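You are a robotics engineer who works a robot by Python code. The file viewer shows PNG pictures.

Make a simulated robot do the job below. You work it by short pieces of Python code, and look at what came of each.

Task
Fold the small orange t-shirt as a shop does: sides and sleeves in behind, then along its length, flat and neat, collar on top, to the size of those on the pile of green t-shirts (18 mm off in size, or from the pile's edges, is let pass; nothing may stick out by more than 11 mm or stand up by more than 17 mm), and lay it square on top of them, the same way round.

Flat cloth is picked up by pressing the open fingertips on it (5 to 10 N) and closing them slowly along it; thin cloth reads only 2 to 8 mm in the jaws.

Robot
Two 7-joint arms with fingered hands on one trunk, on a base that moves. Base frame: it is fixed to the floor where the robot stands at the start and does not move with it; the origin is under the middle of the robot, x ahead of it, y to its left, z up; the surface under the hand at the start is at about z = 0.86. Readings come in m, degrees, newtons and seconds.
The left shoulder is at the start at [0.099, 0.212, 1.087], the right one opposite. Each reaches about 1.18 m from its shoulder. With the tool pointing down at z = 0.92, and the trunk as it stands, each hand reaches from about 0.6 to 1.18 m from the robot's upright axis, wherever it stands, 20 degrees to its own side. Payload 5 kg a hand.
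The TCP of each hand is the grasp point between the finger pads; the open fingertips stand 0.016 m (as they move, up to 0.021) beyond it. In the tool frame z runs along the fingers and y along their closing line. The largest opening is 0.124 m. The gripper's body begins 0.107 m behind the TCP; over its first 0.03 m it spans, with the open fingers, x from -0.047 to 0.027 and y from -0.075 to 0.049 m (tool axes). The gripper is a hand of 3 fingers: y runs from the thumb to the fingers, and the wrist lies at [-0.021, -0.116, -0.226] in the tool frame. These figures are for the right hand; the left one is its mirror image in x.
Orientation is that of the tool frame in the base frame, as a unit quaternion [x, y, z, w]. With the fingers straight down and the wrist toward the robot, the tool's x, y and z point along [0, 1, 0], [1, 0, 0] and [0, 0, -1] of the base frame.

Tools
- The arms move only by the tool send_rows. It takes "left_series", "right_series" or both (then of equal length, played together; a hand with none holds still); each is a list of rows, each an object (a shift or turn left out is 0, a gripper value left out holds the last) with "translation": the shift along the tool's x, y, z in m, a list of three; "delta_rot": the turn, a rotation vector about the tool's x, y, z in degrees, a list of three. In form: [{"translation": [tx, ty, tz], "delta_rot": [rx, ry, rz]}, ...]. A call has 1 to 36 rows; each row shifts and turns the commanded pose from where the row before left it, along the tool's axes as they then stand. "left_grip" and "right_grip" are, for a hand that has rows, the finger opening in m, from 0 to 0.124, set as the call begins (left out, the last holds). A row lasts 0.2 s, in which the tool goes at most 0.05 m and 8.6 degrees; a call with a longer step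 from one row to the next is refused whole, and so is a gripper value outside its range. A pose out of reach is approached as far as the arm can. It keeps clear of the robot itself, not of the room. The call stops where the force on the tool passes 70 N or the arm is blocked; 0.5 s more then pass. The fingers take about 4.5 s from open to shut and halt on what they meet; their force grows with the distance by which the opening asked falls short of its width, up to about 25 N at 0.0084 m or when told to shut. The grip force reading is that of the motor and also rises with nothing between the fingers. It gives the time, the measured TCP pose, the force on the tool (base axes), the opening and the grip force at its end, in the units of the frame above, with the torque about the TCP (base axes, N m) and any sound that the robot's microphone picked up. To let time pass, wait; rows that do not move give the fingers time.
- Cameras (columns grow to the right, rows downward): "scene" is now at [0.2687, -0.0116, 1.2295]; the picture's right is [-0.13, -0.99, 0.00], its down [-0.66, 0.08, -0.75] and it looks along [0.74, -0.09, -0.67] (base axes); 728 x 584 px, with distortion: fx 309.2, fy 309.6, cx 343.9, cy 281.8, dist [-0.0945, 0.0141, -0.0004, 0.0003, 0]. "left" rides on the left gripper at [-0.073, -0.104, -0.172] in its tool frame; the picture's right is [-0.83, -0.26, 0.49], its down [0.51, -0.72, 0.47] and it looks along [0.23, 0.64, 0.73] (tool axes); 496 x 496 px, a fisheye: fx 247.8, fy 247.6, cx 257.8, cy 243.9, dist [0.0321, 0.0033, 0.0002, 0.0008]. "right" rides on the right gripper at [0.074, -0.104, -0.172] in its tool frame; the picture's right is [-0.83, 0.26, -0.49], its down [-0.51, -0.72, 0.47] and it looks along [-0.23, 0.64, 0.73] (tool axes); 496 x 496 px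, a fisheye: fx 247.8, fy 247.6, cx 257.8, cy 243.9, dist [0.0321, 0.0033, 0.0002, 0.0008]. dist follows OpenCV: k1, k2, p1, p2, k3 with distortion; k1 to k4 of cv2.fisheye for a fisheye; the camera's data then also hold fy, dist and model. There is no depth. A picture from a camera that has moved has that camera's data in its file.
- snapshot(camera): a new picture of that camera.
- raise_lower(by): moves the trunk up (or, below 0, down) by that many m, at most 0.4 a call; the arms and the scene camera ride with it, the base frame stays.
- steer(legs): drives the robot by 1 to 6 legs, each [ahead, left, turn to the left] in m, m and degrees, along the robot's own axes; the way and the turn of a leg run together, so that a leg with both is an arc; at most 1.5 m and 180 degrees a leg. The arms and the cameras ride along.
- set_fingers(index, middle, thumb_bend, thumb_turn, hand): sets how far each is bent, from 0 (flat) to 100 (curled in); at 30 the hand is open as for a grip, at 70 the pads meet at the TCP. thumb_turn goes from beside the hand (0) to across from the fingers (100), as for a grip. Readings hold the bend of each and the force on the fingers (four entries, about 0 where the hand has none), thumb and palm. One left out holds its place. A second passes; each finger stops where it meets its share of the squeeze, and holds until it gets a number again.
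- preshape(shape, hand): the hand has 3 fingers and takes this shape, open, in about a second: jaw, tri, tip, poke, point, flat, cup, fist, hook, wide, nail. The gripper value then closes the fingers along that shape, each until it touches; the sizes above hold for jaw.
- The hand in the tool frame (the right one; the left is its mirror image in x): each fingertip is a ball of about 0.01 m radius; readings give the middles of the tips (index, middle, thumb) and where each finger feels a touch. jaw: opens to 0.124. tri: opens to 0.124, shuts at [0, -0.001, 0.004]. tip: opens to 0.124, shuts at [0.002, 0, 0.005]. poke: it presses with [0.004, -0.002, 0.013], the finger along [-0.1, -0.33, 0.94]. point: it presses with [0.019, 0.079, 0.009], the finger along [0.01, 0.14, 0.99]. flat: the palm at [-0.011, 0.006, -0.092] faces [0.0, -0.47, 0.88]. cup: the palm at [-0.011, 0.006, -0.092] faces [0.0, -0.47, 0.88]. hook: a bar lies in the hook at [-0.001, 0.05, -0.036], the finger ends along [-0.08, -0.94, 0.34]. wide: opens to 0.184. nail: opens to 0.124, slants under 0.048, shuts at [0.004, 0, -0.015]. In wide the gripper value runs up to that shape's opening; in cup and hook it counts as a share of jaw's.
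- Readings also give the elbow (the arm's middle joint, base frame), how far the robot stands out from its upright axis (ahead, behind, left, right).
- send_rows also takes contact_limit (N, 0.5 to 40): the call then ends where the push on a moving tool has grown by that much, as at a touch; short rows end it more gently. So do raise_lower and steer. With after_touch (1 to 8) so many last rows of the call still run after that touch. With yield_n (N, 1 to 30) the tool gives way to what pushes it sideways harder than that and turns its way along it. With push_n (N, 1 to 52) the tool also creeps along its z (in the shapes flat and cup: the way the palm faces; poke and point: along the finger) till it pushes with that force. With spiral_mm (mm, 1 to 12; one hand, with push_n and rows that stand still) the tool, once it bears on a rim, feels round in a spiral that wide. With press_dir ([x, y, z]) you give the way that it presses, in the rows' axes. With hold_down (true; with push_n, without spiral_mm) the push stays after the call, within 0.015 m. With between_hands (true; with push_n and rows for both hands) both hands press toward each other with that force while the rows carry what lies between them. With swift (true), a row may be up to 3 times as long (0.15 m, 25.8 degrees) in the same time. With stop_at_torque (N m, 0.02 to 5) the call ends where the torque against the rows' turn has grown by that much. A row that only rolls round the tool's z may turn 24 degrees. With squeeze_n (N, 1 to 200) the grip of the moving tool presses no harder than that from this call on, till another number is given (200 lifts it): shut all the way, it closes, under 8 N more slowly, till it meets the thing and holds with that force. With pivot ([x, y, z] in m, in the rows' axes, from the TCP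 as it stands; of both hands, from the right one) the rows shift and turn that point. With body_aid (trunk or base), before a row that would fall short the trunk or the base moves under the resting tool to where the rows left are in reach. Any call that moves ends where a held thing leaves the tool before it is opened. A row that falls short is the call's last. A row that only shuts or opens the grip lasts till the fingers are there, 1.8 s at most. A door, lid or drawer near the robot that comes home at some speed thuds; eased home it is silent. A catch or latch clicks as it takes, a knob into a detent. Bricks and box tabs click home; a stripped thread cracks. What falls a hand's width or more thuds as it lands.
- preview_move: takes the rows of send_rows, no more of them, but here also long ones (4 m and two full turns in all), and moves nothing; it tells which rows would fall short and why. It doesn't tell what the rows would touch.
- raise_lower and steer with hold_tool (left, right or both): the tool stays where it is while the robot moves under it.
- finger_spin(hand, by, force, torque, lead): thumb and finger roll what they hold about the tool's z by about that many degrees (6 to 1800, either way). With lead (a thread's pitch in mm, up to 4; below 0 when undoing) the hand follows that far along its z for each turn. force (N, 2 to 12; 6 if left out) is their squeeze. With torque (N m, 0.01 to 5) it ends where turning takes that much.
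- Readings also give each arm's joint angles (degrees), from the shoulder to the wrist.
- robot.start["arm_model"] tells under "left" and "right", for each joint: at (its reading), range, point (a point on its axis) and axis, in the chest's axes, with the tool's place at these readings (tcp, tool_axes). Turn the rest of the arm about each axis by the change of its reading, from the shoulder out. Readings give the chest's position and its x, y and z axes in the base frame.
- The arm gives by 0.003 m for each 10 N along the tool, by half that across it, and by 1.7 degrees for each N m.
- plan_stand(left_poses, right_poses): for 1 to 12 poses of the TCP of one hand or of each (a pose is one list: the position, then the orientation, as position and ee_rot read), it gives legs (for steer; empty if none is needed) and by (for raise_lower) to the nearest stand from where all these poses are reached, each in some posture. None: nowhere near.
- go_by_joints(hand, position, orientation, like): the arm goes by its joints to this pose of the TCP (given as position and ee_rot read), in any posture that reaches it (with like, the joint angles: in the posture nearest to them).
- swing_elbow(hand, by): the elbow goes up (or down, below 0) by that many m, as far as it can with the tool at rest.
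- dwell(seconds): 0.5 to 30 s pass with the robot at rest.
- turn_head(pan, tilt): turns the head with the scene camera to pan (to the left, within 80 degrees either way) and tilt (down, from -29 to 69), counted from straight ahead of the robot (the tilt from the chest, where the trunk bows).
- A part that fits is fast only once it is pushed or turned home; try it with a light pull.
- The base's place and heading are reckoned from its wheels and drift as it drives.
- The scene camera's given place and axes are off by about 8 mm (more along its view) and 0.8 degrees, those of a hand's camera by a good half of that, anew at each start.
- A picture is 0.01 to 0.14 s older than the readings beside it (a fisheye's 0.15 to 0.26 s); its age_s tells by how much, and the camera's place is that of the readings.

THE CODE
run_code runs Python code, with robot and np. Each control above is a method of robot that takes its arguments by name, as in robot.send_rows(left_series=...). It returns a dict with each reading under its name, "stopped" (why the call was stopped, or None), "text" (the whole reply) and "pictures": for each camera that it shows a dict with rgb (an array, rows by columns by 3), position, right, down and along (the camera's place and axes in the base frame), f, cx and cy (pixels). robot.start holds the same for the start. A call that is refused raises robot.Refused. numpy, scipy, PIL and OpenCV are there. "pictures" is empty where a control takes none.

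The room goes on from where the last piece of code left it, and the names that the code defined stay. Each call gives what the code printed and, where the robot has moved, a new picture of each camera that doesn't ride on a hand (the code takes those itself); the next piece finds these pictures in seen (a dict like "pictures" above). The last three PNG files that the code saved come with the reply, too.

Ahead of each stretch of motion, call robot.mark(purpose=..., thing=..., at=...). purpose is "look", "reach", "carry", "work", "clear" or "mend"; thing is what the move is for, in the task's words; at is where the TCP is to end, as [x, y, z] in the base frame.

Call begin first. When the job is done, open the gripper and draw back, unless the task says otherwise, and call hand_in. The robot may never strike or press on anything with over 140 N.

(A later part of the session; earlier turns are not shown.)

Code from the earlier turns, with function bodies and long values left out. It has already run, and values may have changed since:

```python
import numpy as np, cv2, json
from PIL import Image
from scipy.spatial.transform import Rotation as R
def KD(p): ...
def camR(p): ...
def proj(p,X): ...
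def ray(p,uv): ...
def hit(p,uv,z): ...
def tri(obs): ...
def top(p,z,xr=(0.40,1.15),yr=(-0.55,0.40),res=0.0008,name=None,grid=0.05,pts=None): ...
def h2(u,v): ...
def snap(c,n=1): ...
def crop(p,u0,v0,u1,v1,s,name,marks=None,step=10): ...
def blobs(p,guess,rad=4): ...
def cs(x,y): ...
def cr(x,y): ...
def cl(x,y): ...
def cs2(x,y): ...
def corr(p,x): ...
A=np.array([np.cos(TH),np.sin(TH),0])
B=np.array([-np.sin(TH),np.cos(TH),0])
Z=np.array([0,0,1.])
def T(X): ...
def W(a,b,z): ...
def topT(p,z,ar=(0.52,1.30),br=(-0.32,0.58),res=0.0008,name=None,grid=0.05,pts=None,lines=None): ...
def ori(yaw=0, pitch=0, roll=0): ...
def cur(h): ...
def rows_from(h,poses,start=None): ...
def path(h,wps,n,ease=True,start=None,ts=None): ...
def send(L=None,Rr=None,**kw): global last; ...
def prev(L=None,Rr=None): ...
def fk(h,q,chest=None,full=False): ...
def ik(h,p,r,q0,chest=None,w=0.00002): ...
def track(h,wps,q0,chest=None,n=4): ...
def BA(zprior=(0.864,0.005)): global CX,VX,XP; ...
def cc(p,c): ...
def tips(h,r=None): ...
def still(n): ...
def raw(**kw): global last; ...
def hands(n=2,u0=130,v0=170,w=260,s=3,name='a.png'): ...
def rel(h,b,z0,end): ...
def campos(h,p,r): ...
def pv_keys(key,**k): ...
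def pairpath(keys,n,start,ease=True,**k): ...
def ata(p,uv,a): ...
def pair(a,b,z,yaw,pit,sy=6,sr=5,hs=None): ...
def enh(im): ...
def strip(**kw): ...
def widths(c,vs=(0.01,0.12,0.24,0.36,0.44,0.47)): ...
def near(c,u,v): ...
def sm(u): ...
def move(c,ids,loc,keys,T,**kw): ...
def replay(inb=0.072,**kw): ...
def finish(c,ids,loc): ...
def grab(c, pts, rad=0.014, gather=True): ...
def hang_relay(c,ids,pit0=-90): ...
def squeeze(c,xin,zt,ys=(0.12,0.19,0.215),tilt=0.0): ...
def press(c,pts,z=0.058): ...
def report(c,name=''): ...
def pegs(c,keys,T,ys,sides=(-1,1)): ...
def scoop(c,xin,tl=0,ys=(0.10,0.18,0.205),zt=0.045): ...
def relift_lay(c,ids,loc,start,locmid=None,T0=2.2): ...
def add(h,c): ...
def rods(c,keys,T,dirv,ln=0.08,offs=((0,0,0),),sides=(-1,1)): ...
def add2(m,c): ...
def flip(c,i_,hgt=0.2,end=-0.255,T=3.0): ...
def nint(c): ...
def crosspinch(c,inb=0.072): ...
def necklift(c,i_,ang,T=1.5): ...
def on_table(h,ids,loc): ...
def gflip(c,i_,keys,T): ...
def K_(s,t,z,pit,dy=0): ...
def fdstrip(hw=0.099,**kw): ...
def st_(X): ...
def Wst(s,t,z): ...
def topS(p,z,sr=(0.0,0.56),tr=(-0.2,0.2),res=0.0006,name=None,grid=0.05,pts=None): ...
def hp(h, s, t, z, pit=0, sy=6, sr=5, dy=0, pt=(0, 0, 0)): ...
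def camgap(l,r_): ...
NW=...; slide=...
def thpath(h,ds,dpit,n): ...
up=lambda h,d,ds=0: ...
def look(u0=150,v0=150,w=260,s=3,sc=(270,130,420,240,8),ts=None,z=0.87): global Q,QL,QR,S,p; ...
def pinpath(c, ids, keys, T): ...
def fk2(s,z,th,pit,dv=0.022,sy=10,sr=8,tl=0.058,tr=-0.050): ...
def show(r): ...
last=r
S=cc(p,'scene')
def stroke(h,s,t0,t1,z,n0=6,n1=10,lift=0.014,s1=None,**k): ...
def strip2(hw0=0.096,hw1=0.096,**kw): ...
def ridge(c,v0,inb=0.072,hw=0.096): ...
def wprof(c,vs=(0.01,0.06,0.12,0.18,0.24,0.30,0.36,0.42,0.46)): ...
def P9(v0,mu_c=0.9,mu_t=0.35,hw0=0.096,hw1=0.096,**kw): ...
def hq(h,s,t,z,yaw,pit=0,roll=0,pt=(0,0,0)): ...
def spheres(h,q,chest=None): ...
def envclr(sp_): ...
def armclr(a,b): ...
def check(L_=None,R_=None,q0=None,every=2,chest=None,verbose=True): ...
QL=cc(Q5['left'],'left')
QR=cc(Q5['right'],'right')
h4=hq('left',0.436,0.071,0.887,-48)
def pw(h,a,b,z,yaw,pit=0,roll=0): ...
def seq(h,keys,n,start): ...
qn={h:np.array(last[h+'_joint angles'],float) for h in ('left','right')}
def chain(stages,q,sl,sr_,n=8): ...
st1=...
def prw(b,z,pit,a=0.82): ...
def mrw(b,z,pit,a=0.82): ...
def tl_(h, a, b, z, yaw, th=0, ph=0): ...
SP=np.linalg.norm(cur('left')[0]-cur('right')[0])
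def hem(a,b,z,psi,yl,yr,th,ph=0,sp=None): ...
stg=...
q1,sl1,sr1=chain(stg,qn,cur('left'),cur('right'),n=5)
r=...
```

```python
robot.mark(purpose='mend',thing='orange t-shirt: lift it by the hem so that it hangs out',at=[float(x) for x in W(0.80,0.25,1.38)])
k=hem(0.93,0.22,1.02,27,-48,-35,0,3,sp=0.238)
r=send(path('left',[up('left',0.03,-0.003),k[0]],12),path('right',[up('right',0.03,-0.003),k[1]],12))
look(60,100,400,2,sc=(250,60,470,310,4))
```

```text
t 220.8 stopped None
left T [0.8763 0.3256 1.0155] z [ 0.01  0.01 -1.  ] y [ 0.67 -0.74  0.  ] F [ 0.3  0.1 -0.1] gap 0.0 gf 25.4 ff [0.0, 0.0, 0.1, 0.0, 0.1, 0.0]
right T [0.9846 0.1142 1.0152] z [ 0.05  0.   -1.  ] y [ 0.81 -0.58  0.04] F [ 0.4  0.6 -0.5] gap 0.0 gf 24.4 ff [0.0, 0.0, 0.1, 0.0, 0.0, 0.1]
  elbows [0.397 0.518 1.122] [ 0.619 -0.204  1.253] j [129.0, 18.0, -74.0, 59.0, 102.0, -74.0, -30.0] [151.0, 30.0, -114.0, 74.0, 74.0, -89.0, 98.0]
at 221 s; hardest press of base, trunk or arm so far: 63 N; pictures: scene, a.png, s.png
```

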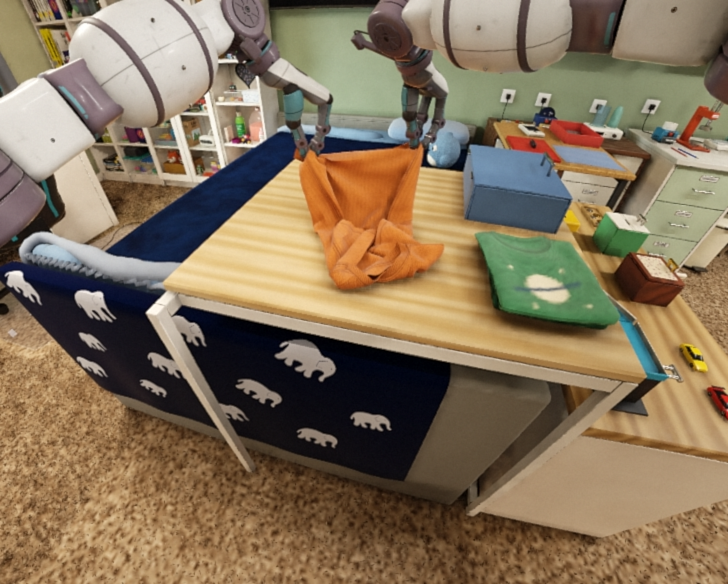

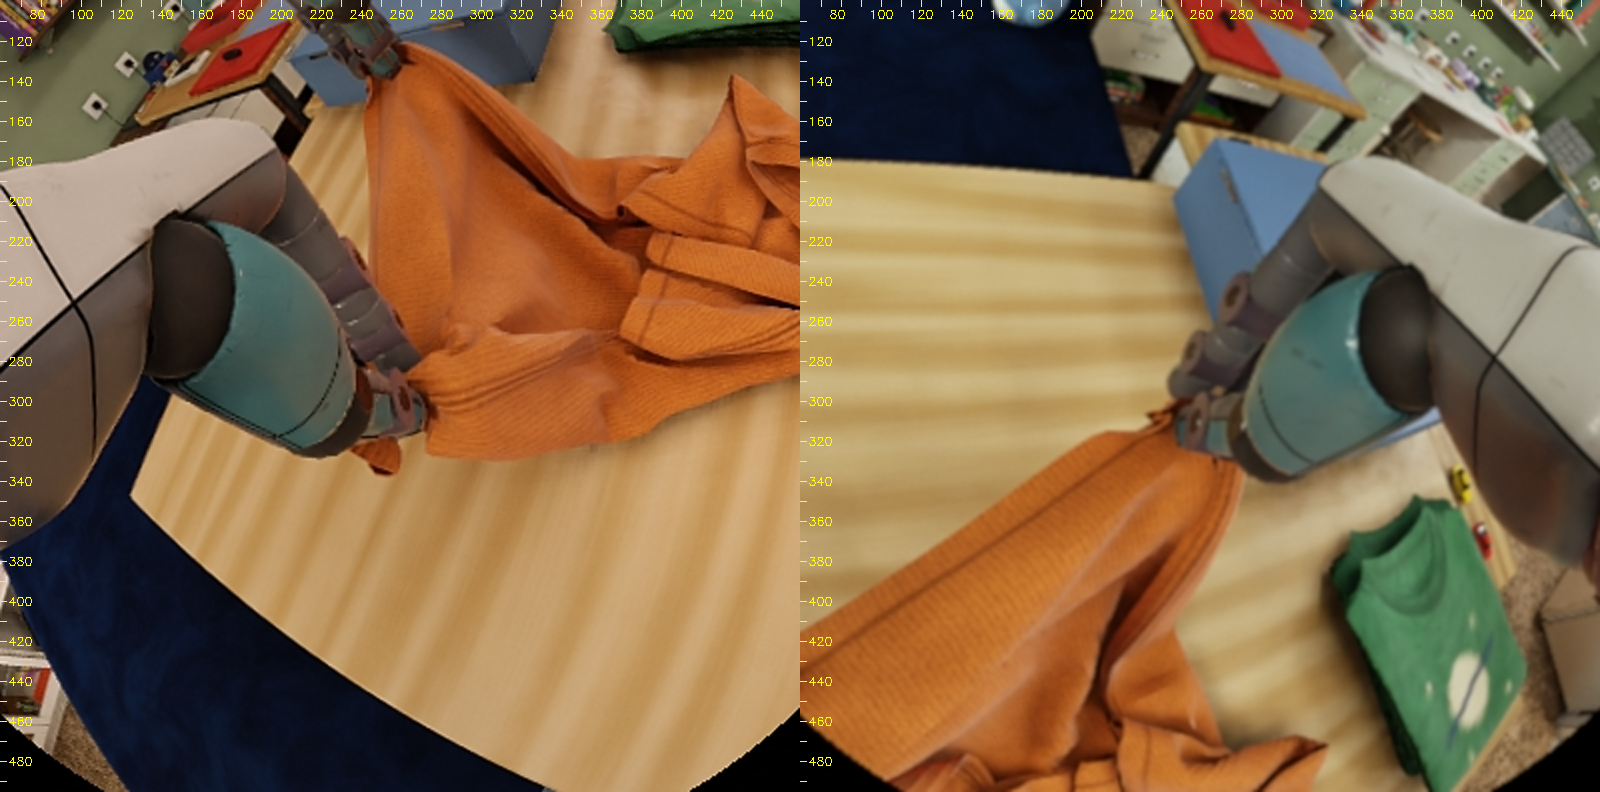

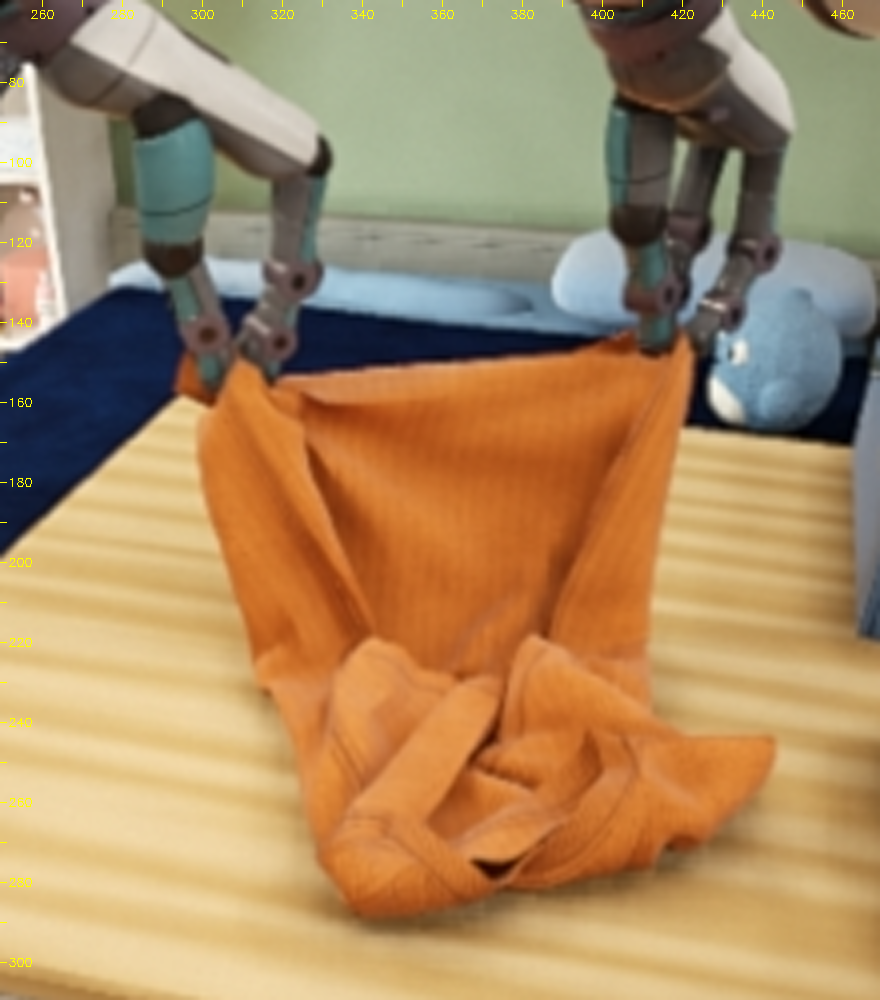

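```python
SP=0.239
ks_=[hem(0.83,0.2,1.25,28,-42,-25,3,8),hem(0.81,0.24,1.385,40,-30,-2,12,12)]
L_=path('left',[k[0] for k in ks_],18); R_=path('right',[k[1] for k in ks_],18); check(L_,R_); r=prev(L_,R_)
if 'fall short' not in r['text']:
    r=send(L_,R_); r=robot.dwell(seconds=1.0); last=r
    look(0,0,496,2,sc=(200,0,540,300,4))
```

```text
check {'arm': (0.046, 'hand-cam', 0), 'left': (0.213, 'thumb-table', 0), 'right': (0.183, 'hand-box', 0)} ikerr 0.0 q [155.0, 20.0, -67.0, 63.0, 93.0, -96.0, -7.0] [155.0, 33.0, -73.0, 75.0, 66.0, -95.0, 62.0]
every row is in reach
left fingertips at the last pose, as now bent (base frame): [[0.804, 0.022, 1.377], [0.82, 0.037, 1.382], [0.797, 0.042, 1.38]]
right fingertips at the last pose, as now bent (base frame): [[0.885, -0.19, 1.379], [0.876, -0.214, 1.374], [0.866, -0.194, 1.374]]
t 225.7 stopped None
left T [0.732  0.3313 1.3843] z [ 0.07  0.21 -0.98] y [ 0.87 -0.49 -0.04] F [ 1.4 -0.3 -0.8] gap 0.0 gf 24.9 ff [0.0, 0.0, 0.1, 0.0, 0.0, 0.0]
right T [0.8877 0.1472 1.3808] z [ 0.2   0.21 -0.96] y [ 0.98 -0.03  0.2 ] F [ 0.1  0.9 -0.8] gap 0.0 gf 25.1 ff [0.0, 0.0, 0.1, 0.1, 0.0, 0.0]
  elbows [0.313 0.508 1.338] [ 0.587 -0.246  1.309] j [158.0, 21.0, -73.0, 64.0, 98.0, -92.0, -6.0] [157.0, 34.0, -77.0, 74.0, 69.0, -93.0, 62.0]
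at 229 s; hardest press of base, trunk or arm so far: 63 N; pictures: scene, a.png, s.png
```

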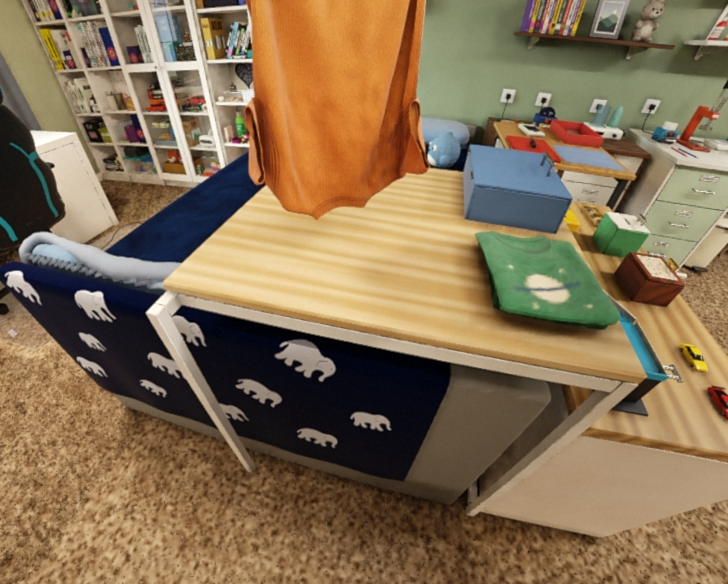

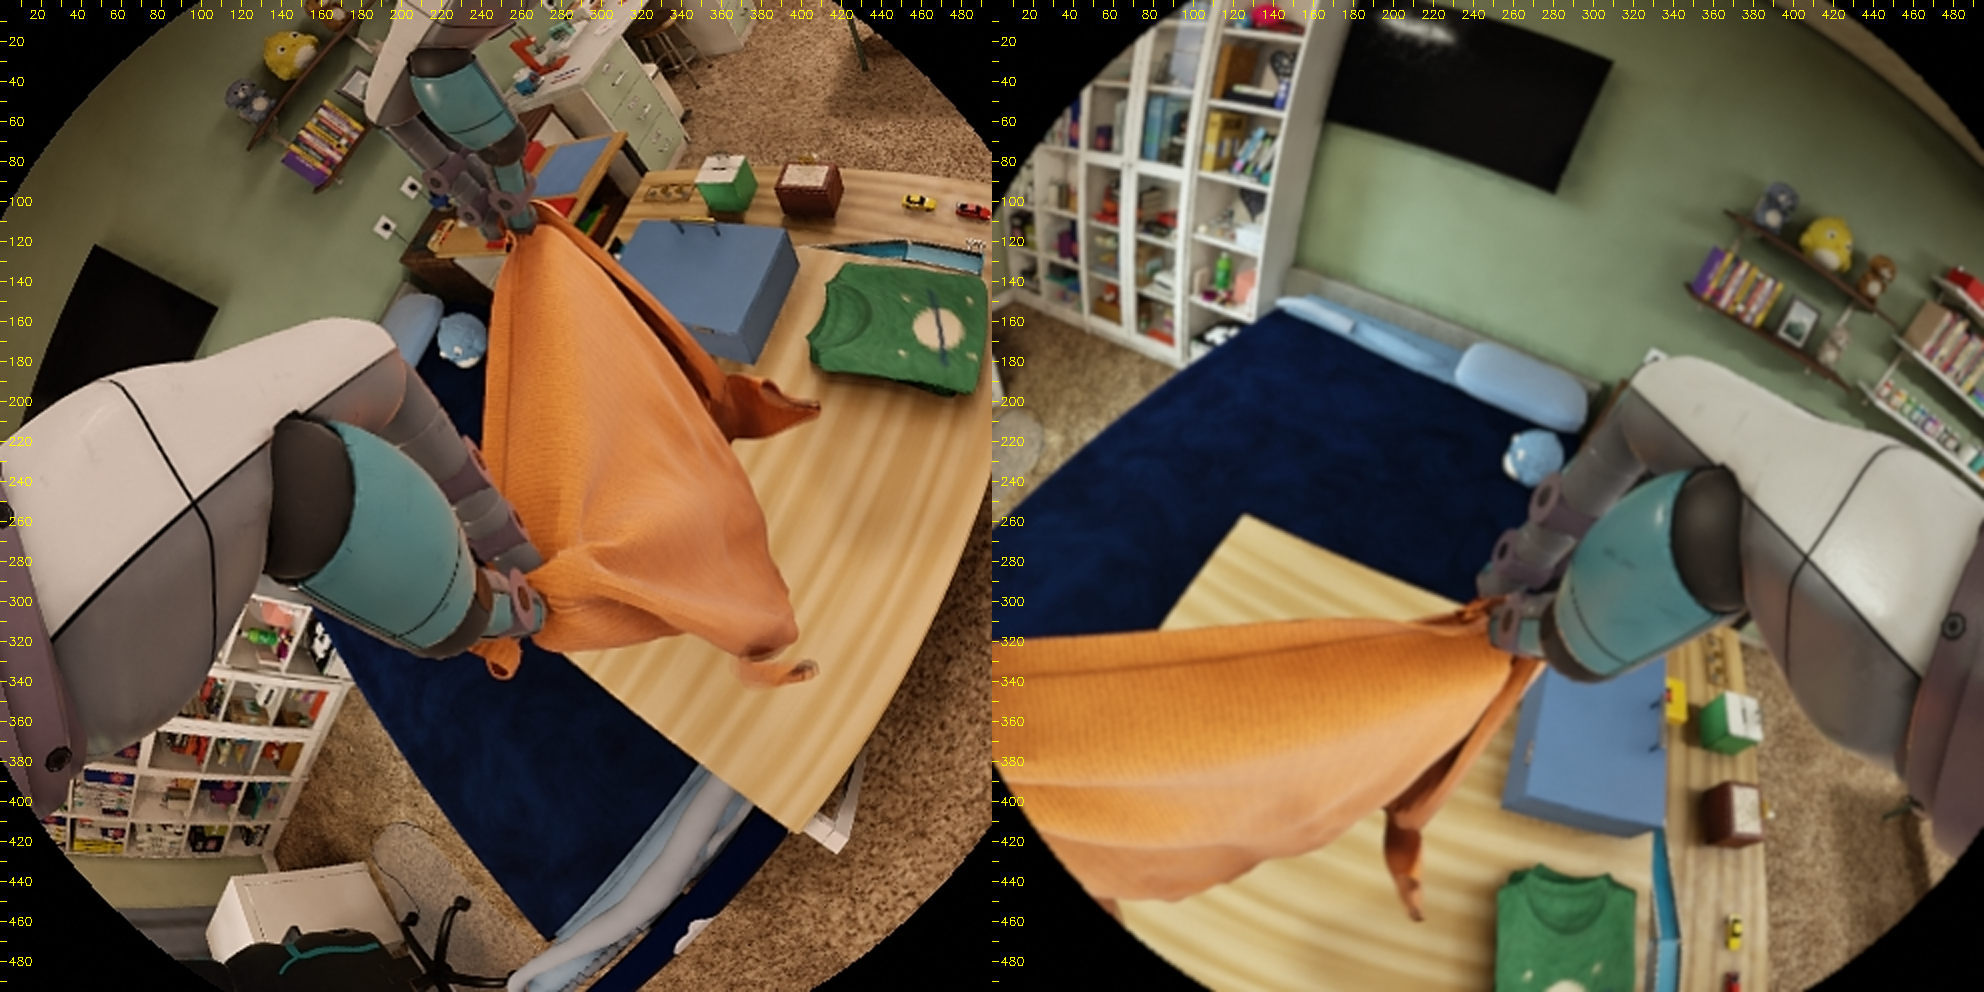

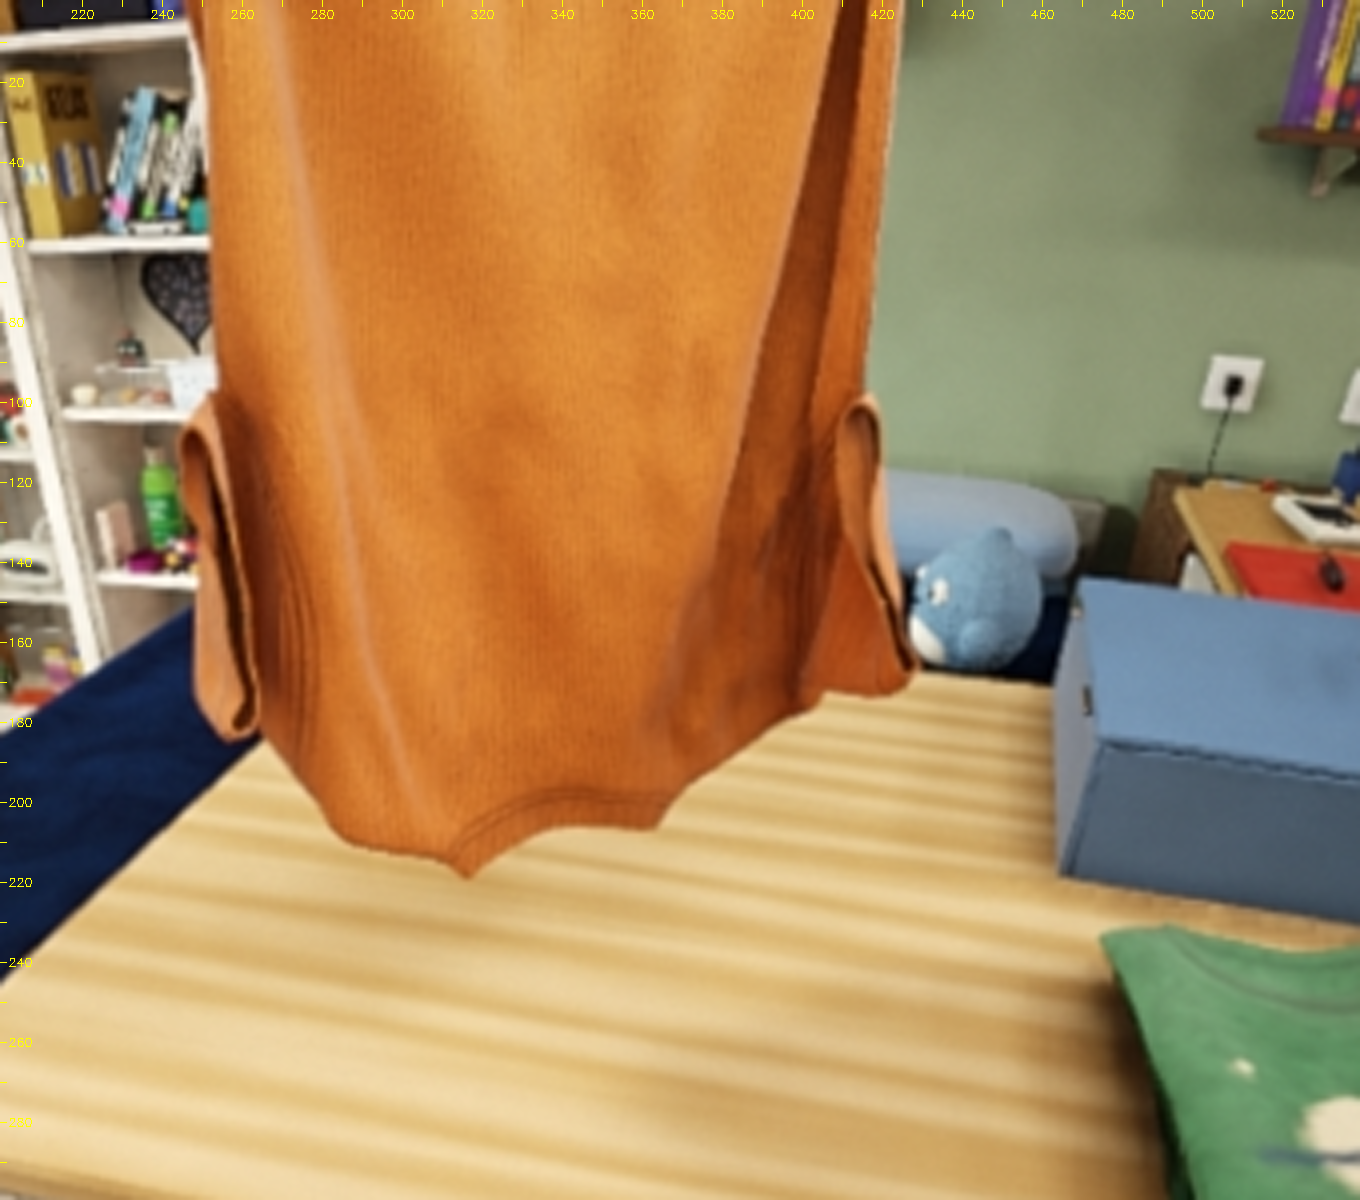

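```python
hl,hr=cur('left')[0],cur('right')[0]; mid=(hl+hr)/2; nx=(hl-hr)*[1,1,0]; nx/=np.linalg.norm(nx); fw=np.cross(nx,Z)
def loc_(X): return np.array([(X-mid)@fw,(X-mid)@nx,X[2]]).round(3)
for nm,ob in {'Rtip':[(S,(428,167)),(QL,(409.5,204)),(QR,(213,458))],'Rlow':[(S,(415,99)),(QL,(388,192))],'Ltip':[(S,(260,184)),(QL,(407,335))],'Llow':[(S,(249,107)),(QL,(392,341))]}.items():
    X,e=tri(ob); print(nm,loc_(X),e)
for uv in [(316.5,219),(363,207)]:
    d=ray(S,uv)[0]; t=((mid-S['position'])@fw)/(d@fw); print(loc_(S['position']+t*d))
Q5={c:snap(c,5) for c in ('left','right')}
Image.fromarray(np.hstack([crop(Q5['left'],300,160,440,360,5,None),crop(Q5['right'],130,296,270,496,5,None)])).save('a.png')
```

```text
Rtip [-0.134 -0.09   1.041] [array([-2.1,  0.7]), array([-0.1, -1.2]), array([0.5, 0.3])]
Rlow [-0.104 -0.073  1.139] [array([-0.4,  0.2]), array([ 0. , -0.3])]
Ltip [-0.065  0.166  1.033] [array([ 0.5, -0.1]), array([-0. ,  0.5])]
Llow [-0.056  0.168  1.14 ] [array([-3.3,  0.2]), array([ 0.1, -2.9])]
[-0.     0.056  0.911]
[-0.    -0.051  0.914]
at 229 s; hardest press of base, trunk or arm so far: 63 N; pictures: a.png
```

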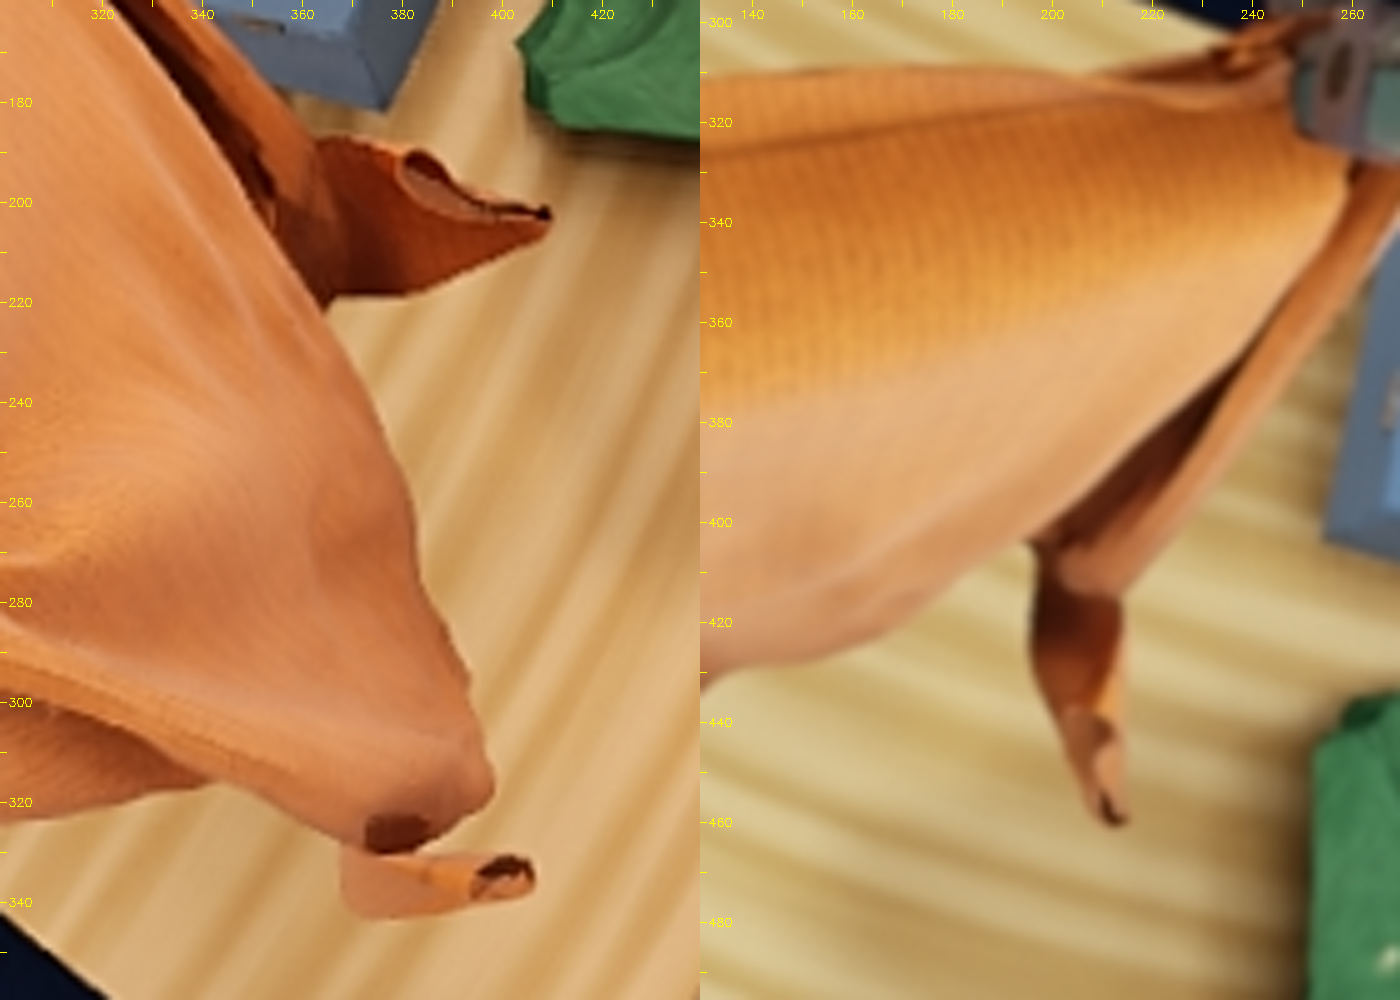

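```python
SP=0.242
ks_=[hem(0.825,0.33,1.39,65,-22,45,22,10),hem(0.845,0.44,1.375,88,-12,85,32,8)]
L_=path('left',[k[0] for k in ks_],22); R_=path('right',[k[1] for k in ks_],22); check(L_,R_); r=prev(L_,R_)
if 'fall short' not in r['text']:
    robot.mark(purpose='mend',thing='orange t-shirt: swing it round to lay it out face up',at=[float(x) for x in W(0.845,0.44,1.375)])
    r=send(L_,R_)
    import time; time.sleep(1.5)
    look(0,0,496,2,sc=(120,0,460,300,4))
```

```text
check {'arm': (0.071, 'hand-cam', 0), 'left': (0.429, 'elbow-table', 4), 'right': (0.262, 'upper-pile', 12)} ikerr 0.0327 q [155.0, 25.0, -71.0, 72.0, 70.0, -100.0, -3.0] [148.0, -0.0, -45.0, 9.0, 101.0, -68.0, -55.0]
right hand would fall short: row 18, 19, 20, 21, 22 (row 18: the arm is stretched; short by 0.006 m and 1.0 degrees; no clear posture reaches the last pose from here; it does with the base 0.1 m ahead and 0.0 to the left and the trunk moved by 0.15; with body_aid the robot looks for a place from which the rows are in reach)
left fingertips at the last pose, as now bent (base frame): [[0.843, 0.132, 1.366], [0.853, 0.148, 1.378], [0.83, 0.147, 1.372]]
right fingertips at the last pose, as now bent (base frame): [[1.053, 0.048, 1.368], [1.076, 0.036, 1.371], [1.057, 0.03, 1.361]]
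at 229 s; hardest press of base, trunk or arm so far: 63 N; pictures: scene
```

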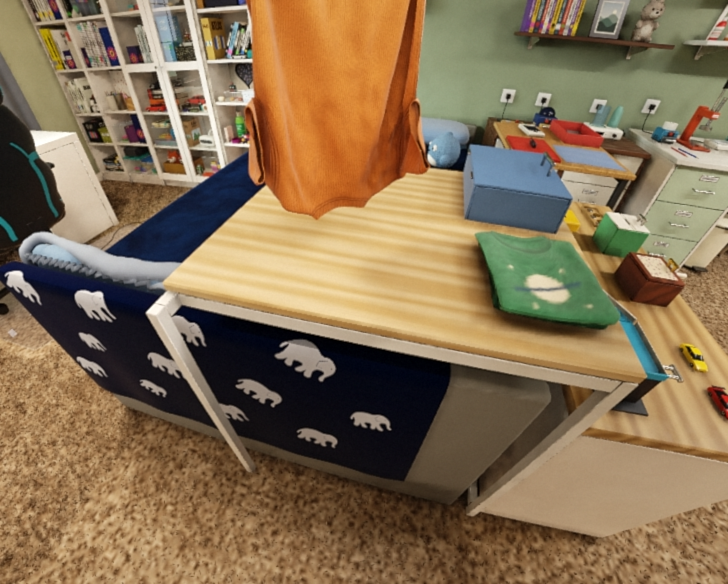

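```python
def hem2(a,b,z,psi,yl,yr,thl,thr,phl,phr,sp=None):
    sp=sp or SP; n=np.array([-np.sin(np.radians(psi)),np.cos(np.radians(psi))])*sp/2
    return tl_('left',a+n[0],b+n[1],z,yl,thl,phl),tl_('right',a-n[0],b-n[1],z,yr,thr,phr)
qn={h:np.array(last[h+'_joint angles'],float) for h in ('left','right')}
for yr,thr,phr in [(80,40,28),(75,45,25),(85,45,35)]:
    stg=[('mid',)+hem2(0.825,0.33,1.39,65,-22,42,20,25,3,20),('turn',)+hem2(0.845,0.45,1.37,88,-12,yr,28,thr,3,phr),('far',)+hem2(0.85,0.51,1.335,88,-12,yr,30,thr,3,phr),
     ('td',)+hem2(0.835,0.46,1.28,90,-10,yr,30,thr,3,phr),('m',)+hem2(0.82,0.27,1.11,90,-5,yr,28,thr-5,0,phr-12),('laid',)+hem2(0.82,0.045,0.90,90,0,yr-10,15,20,0,5)]
    print(yr,thr,phr); chain(stg,qn,cur('left'),cur('right'),n=4)
    r=robot.preview_move(left_series=rows_from('left',[s_[1] for s_ in stg]),right_series=rows_from('right',[s_[2] for s_ in stg])); print([l for l in r['text'].split('\n') if 'fingertips' not in l])
```

```text
80 40 28
mid check {'arm': (0.07, 'hand-cam', 0), 'left': (0.43, 'elbow-table', 2), 'right': (0.254, 'upper-pile', 3)} ikerr 0.0 q [155.0, 22.0, -66.0, 67.0, 83.0, -100.0, -4.0] [146.0, 30.0, -67.0, 66.0, 79.0, -60.0, 17.0]
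turn check {'arm': (0.095, 'hand-cam', 0), 'left': (0.43, 'elbow-table', 0), 'right': (0.225, 'upper-pile', 2)} ikerr 0.0 q [155.0, 27.0, -71.0, 71.0, 73.0, -98.0, -2.0] [141.0, 6.0, -46.0, 27.0, 104.0, -56.0, -62.0]
far check {'arm': (0.104, 'hand-hand', 3), 'left': (0.418, 'elbow-table', 3), 'right': (0.25, 'upper-pile', 0)} ikerr 0.0048 q [152.0, 31.0, -72.0, 73.0, 71.0, -95.0, -5.0] [144.0, -4.0, -44.0, 9.0, 106.0, -54.0, -74.0]
td check {'arm': (0.108, 'hand-hand', 0), 'left': (0.402, 'elbow-table', 3), 'right': (0.162, 'elbow-pile', 3)} ikerr 0.0 q [149.0, 33.0, -73.0, 86.0, 70.0, -96.0, 7.0] [131.0, 12.0, -49.0, 45.0, 101.0, -49.0, -55.0]
m check {'arm': (0.107, 'hand-cam', 3), 'left': (0.287, 'thumb-table', 3), 'right': (0.037, 'elbow-pile', 3)} ikerr 0.0 q [141.0, 24.0, -78.0, 104.0, 64.0, -100.0, 37.0] [114.0, 36.0, -49.0, 74.0, 103.0, -51.0, -41.0]
laid check {'arm': (0.086, 'hand-cam', 3), 'left': (0.065, 'thumb-pile', 3), 'right': (-0.003, 'thumb-box', 3)} ikerr 0.0 q [126.0, 6.0, -85.0, 105.0, 51.0, -97.0, 68.0] [100.0, 56.0, -52.0, 83.0, 105.0, -54.0, -35.0]
['right hand would fall short: row 3 (row 3: the arm is stretched; short by 0.019 m and 0.0 degrees; another posture of the arm reaches the last pose; with body_aid the robot looks for a place from which the rows are in reach)']
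75 45 25
mid check {'arm': (0.07, 'hand-cam', 0), 'left': (0.43, 'elbow-table', 2), 'right': (0.254, 'upper-pile', 3)} ikerr 0.0 q [155.0, 22.0, -66.0, 67.0, 83.0, -100.0, -4.0] [146.0, 30.0, -67.0, 66.0, 79.0, -60.0, 17.0]
turn check {'arm': (0.096, 'hand-cam', 0), 'left': (0.43, 'elbow-table', 0), 'right': (0.211, 'upper-pile', 2)} ikerr 0.0 q [155.0, 27.0, -71.0, 71.0, 73.0, -98.0, -2.0] [138.0, 8.0, -45.0, 32.0, 104.0, -52.0, -55.0]
far check {'arm': (0.118, 'hand-hand', 3), 'left': (0.418, 'elbow-table', 3), 'right': (0.225, 'elbow-pile', 0)} ikerr 0.0001 q [152.0, 31.0, -72.0, 73.0, 71.0, -95.0, -5.0] [140.0, -2.0, -42.0, 15.0, 107.0, -51.0, -66.0]
td check {'arm': (0.118, 'hand-hand', 1), 'left': (0.402, 'elbow-table', 3), 'right': (0.141, 'elbow-pile', 3)} ikerr 0.0 q [149.0, 33.0, -73.0, 86.0, 70.0, -96.0, 7.0] [128.0, 12.0, -47.0, 47.0, 102.0, -46.0, -50.0]
m check {'arm': (0.108, 'hand-cam', 3), 'left': (0.287, 'thumb-table', 3), 'right': (0.019, 'elbow-pile', 3)} ikerr 0.0 q [141.0, 24.0, -78.0, 104.0, 64.0, -100.0, 37.0] [111.0, 36.0, -47.0, 76.0, 104.0, -47.0, -36.0]
laid check {'arm': (0.076, 'hand-cam', 3), 'left': (0.065, 'thumb-pile', 3), 'right': (0.001, 'thumb-box', 3)} ikerr 0.0 q [126.0, 6.0, -85.0, 105.0, 51.0, -97.0, 68.0] [99.0, 57.0, -53.0, 85.0, 101.0, -51.0, -27.0]
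['every row is in reach']
85 45 35
mid check {'arm': (0.07, 'hand-cam', 0), 'left': (0.43, 'elbow-table', 2), 'right': (0.254, 'upper-pile', 3)} ikerr 0.0 q [155.0, 22.0, -66.0, 67.0, 83.0, -100.0, -4.0] [146.0, 30.0, -67.0, 66.0, 79.0, -60.0, 17.0]
turn check {'arm': (0.096, 'hand-hand', 3), 'left': (0.43, 'elbow-table', 0), 'right': (0.21, 'upper-pile', 2)} ikerr 0.0 q [155.0, 27.0, -71.0, 71.0, 73.0, -98.0, -2.0] [139.0, 6.0, -42.0, 28.0, 107.0, -57.0, -77.0]
far check {'arm': (0.093, 'hand-hand', 3), 'left': (0.418, 'elbow-table', 3), 'right': (0.236, 'upper-pile', 0)} ikerr 0.004 q [152.0, 31.0, -72.0, 73.0, 71.0, -95.0, -5.0] [143.0, -4.0, -40.0, 9.0, 110.0, -56.0, -89.0]
td check {'arm': (0.096, 'hand-hand', 0), 'left': (0.402, 'elbow-table', 3), 'right': (0.144, 'elbow-pile', 3)} ikerr 0.0 q [149.0, 33.0, -73.0, 86.0, 70.0, -96.0, 7.0] [128.0, 11.0, -44.0, 45.0, 105.0, -51.0, -72.0]
m check {'arm': (0.098, 'hand-hand', 0), 'left': (0.287, 'thumb-table', 3), 'right': (0.012, 'elbow-pile', 3)} ikerr 0.0 q [141.0, 24.0, -78.0, 104.0, 64.0, -100.0, 37.0] [110.0, 35.0, -44.0, 75.0, 107.0, -51.0, -57.0]
laid check {'arm': (0.096, 'hand-cam', 3), 'left': (0.065, 'thumb-pile', 3), 'right': (-0.007, 'thumb-box', 3)} ikerr 0.0 q [126.0, 6.0, -85.0, 105.0, 51.0, -97.0, 68.0] [99.0, 55.0, -50.0, 81.0, 107.0, -57.0, -41.0]
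['right hand would fall short: row 3 (row 3: the arm is stretched; short by 0.011 m and 0.0 degrees; another posture of the arm reaches the last pose; with body_aid the robot looks for a place from which the rows are in reach)']
at 229 s; hardest press of base, trunk or arm so far: 63 N; pictures: scene
```

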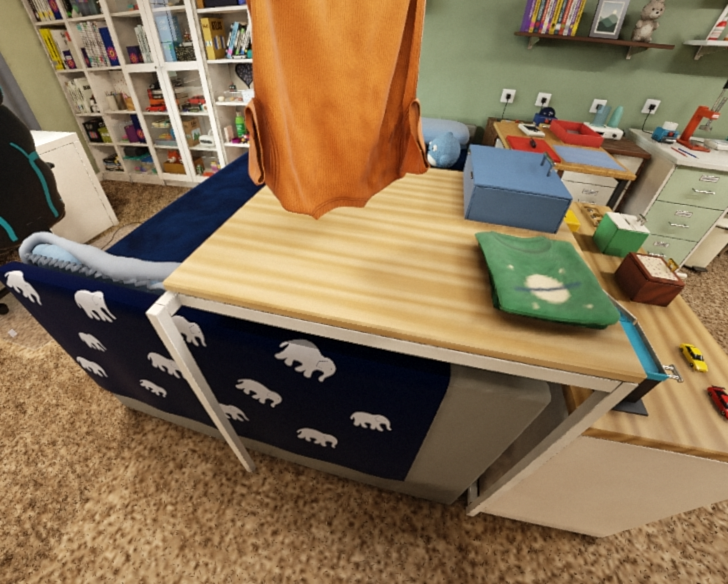

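```python
ks_=[hem2(0.825,0.33,1.39,65,-22,40,20,27,3,19),hem2(0.845,0.45,1.37,88,-12,75,28,45,3,25)]
L_=path('left',[k[0] for k in ks_],22); R_=path('right',[k[1] for k in ks_],22); check(L_,R_); r=prev(L_,R_)
if 'fall short' not in r['text']:
    robot.mark(purpose='mend',thing='orange t-shirt: swing it round to lay it out face up',at=[float(x) for x in W(0.845,0.45,1.37)])
    r=send(L_,R_)
    time.sleep(1.0)
    look(0,0,496,2,sc=(100,0,440,300,4))
```

```text
check {'arm': (0.071, 'hand-cam', 0), 'left': (0.428, 'elbow-table', 21), 'right': (0.211, 'upper-pile', 18)} ikerr 0.0 q [154.0, 27.0, -70.0, 71.0, 73.0, -98.0, -2.0] [138.0, 8.0, -44.0, 32.0, 104.0, -52.0, -55.0]
every row is in reach
left fingertips at the last pose, as now bent (base frame): [[0.847, 0.141, 1.362], [0.857, 0.158, 1.372], [0.834, 0.156, 1.367]]
right fingertips at the last pose, as now bent (base frame): [[1.058, 0.058, 1.363], [1.078, 0.044, 1.37], [1.063, 0.041, 1.355]]
t 233.8 stopped None
left T [0.7248 0.4541 1.3698] z [ 0.05  0.47 -0.88] y [ 0.98 -0.18 -0.05] F [ 2.3  0.4 -0.6] gap 0.0 gf 25.2 ff [0.1, 0.0, 0.0, 0.0, 0.0, 0.0]
right T [0.9659 0.446  1.3668] z [ 0.3   0.71 -0.64] y [-0.06  0.68  0.73] F [-2.1  0.4 -0.9] gap 0.0 gf 24.8 ff [0.0, 0.0, 0.1, 0.0, 0.1, 0.1]
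  elbows [0.278 0.55  1.331] [ 0.614 -0.02   1.209] j [159.0, 28.0, -78.0, 72.0, 79.0, -94.0, -1.0] [138.0, 8.0, -46.0, 32.0, 106.0, -52.0, -55.0]
at 236 s; hardest press of base, trunk or arm so far: 63 N; pictures: scene, a.png, s.png
```

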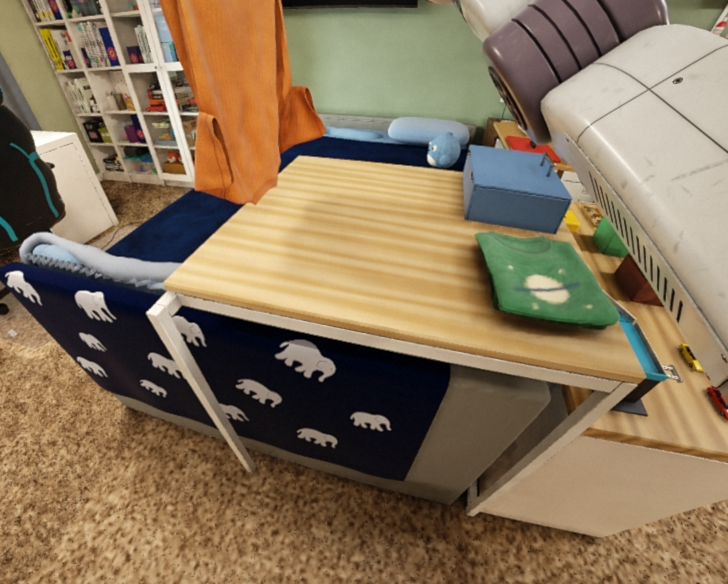

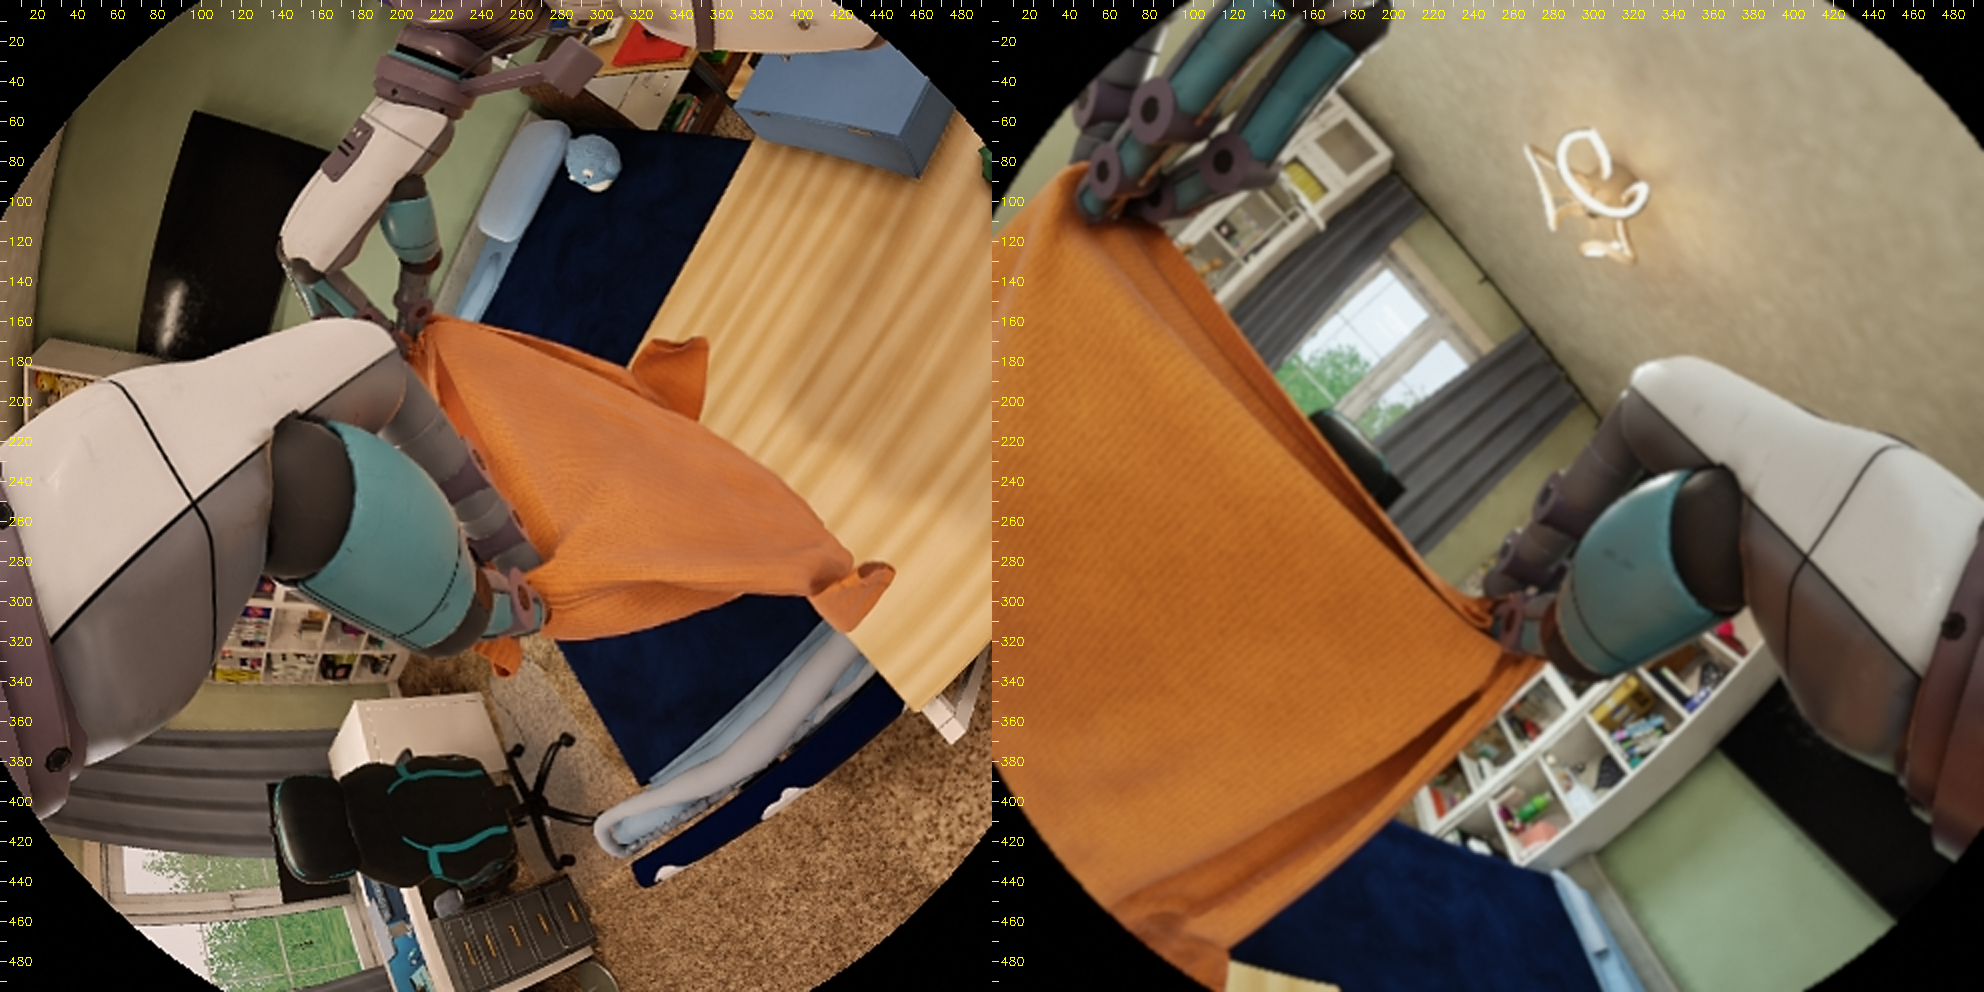

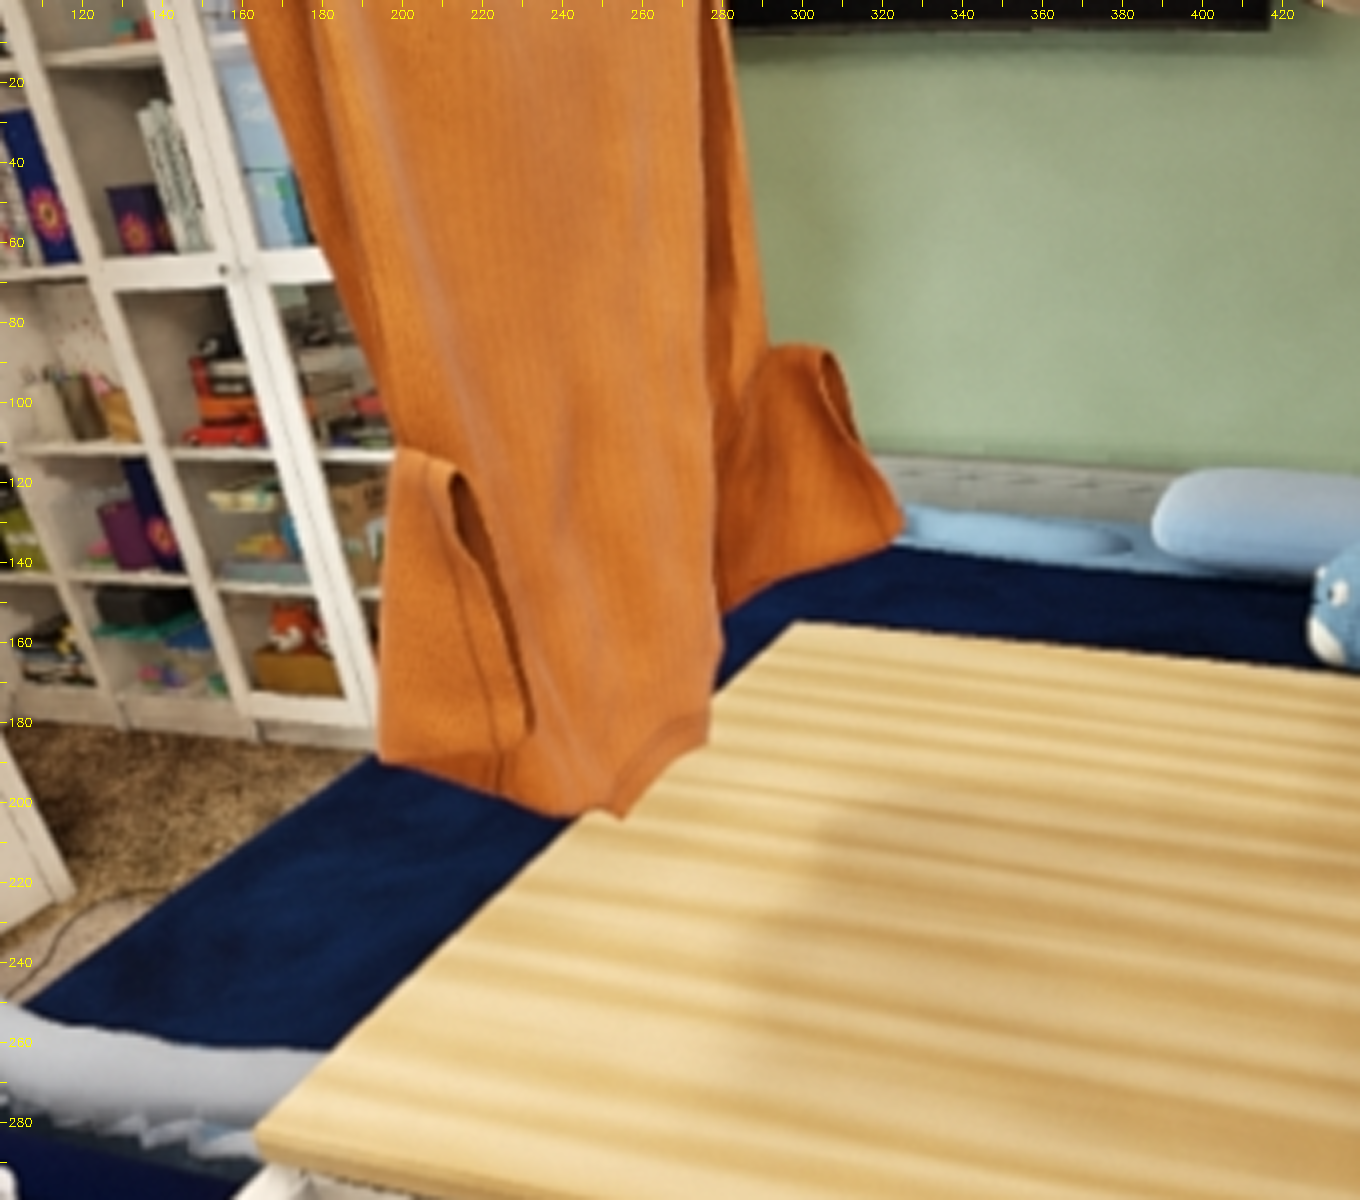

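```python
for nm,ob in {'Ftip':[(S,(326,131)),(QL,(353,171))],'Flow':[(S,(306,87)),(QL,(326,170))],'Ntip':[(S,(231,182)),(QL,(446,286))],'Nlow':[(S,(213,117)),(QL,(431,284))],'Nroot':[(S,(194,188)),(QL,(424,315))],'Froot':[(S,(281,152)),(QL,(349,209))]}.items():
    X,e=tri(ob); print(nm,T(X).round(3),e)
for uv in [(255,204),(276,185)]:
    d=ray(S,uv)[0]; t=(0.90-S['position'][2])/d[2]; print(T(S['position']+t*d).round(3))
```

```text
Ftip [1.003 0.335 1.02 ] [array([-1.7,  0.6]), array([ 0. , -1.8])]
Flow [0.979 0.365 1.12 ] [array([ 0.1, -0.1]), array([0. , 0.1])]
Ntip [0.682 0.402 1.017] [array([-2.2,  0.3]), array([ 0.3, -2.1])]
Nlow [0.681 0.403 1.121] [array([ 0.2, -0. ]), array([-0. ,  0.2])]
Nroot [0.677 0.474 1.002] [array([-0., -0.]), array([ 0., -0.])]
Froot [0.98  0.433 0.974] [array([ 3.8, -1.3]), array([-0. ,  4.1])]
[0.825 0.45  0.9  ]
[0.934 0.447 0.9  ]
at 236 s; hardest press of base, trunk or arm so far: 63 N; pictures: none, as the robot has not moved
```

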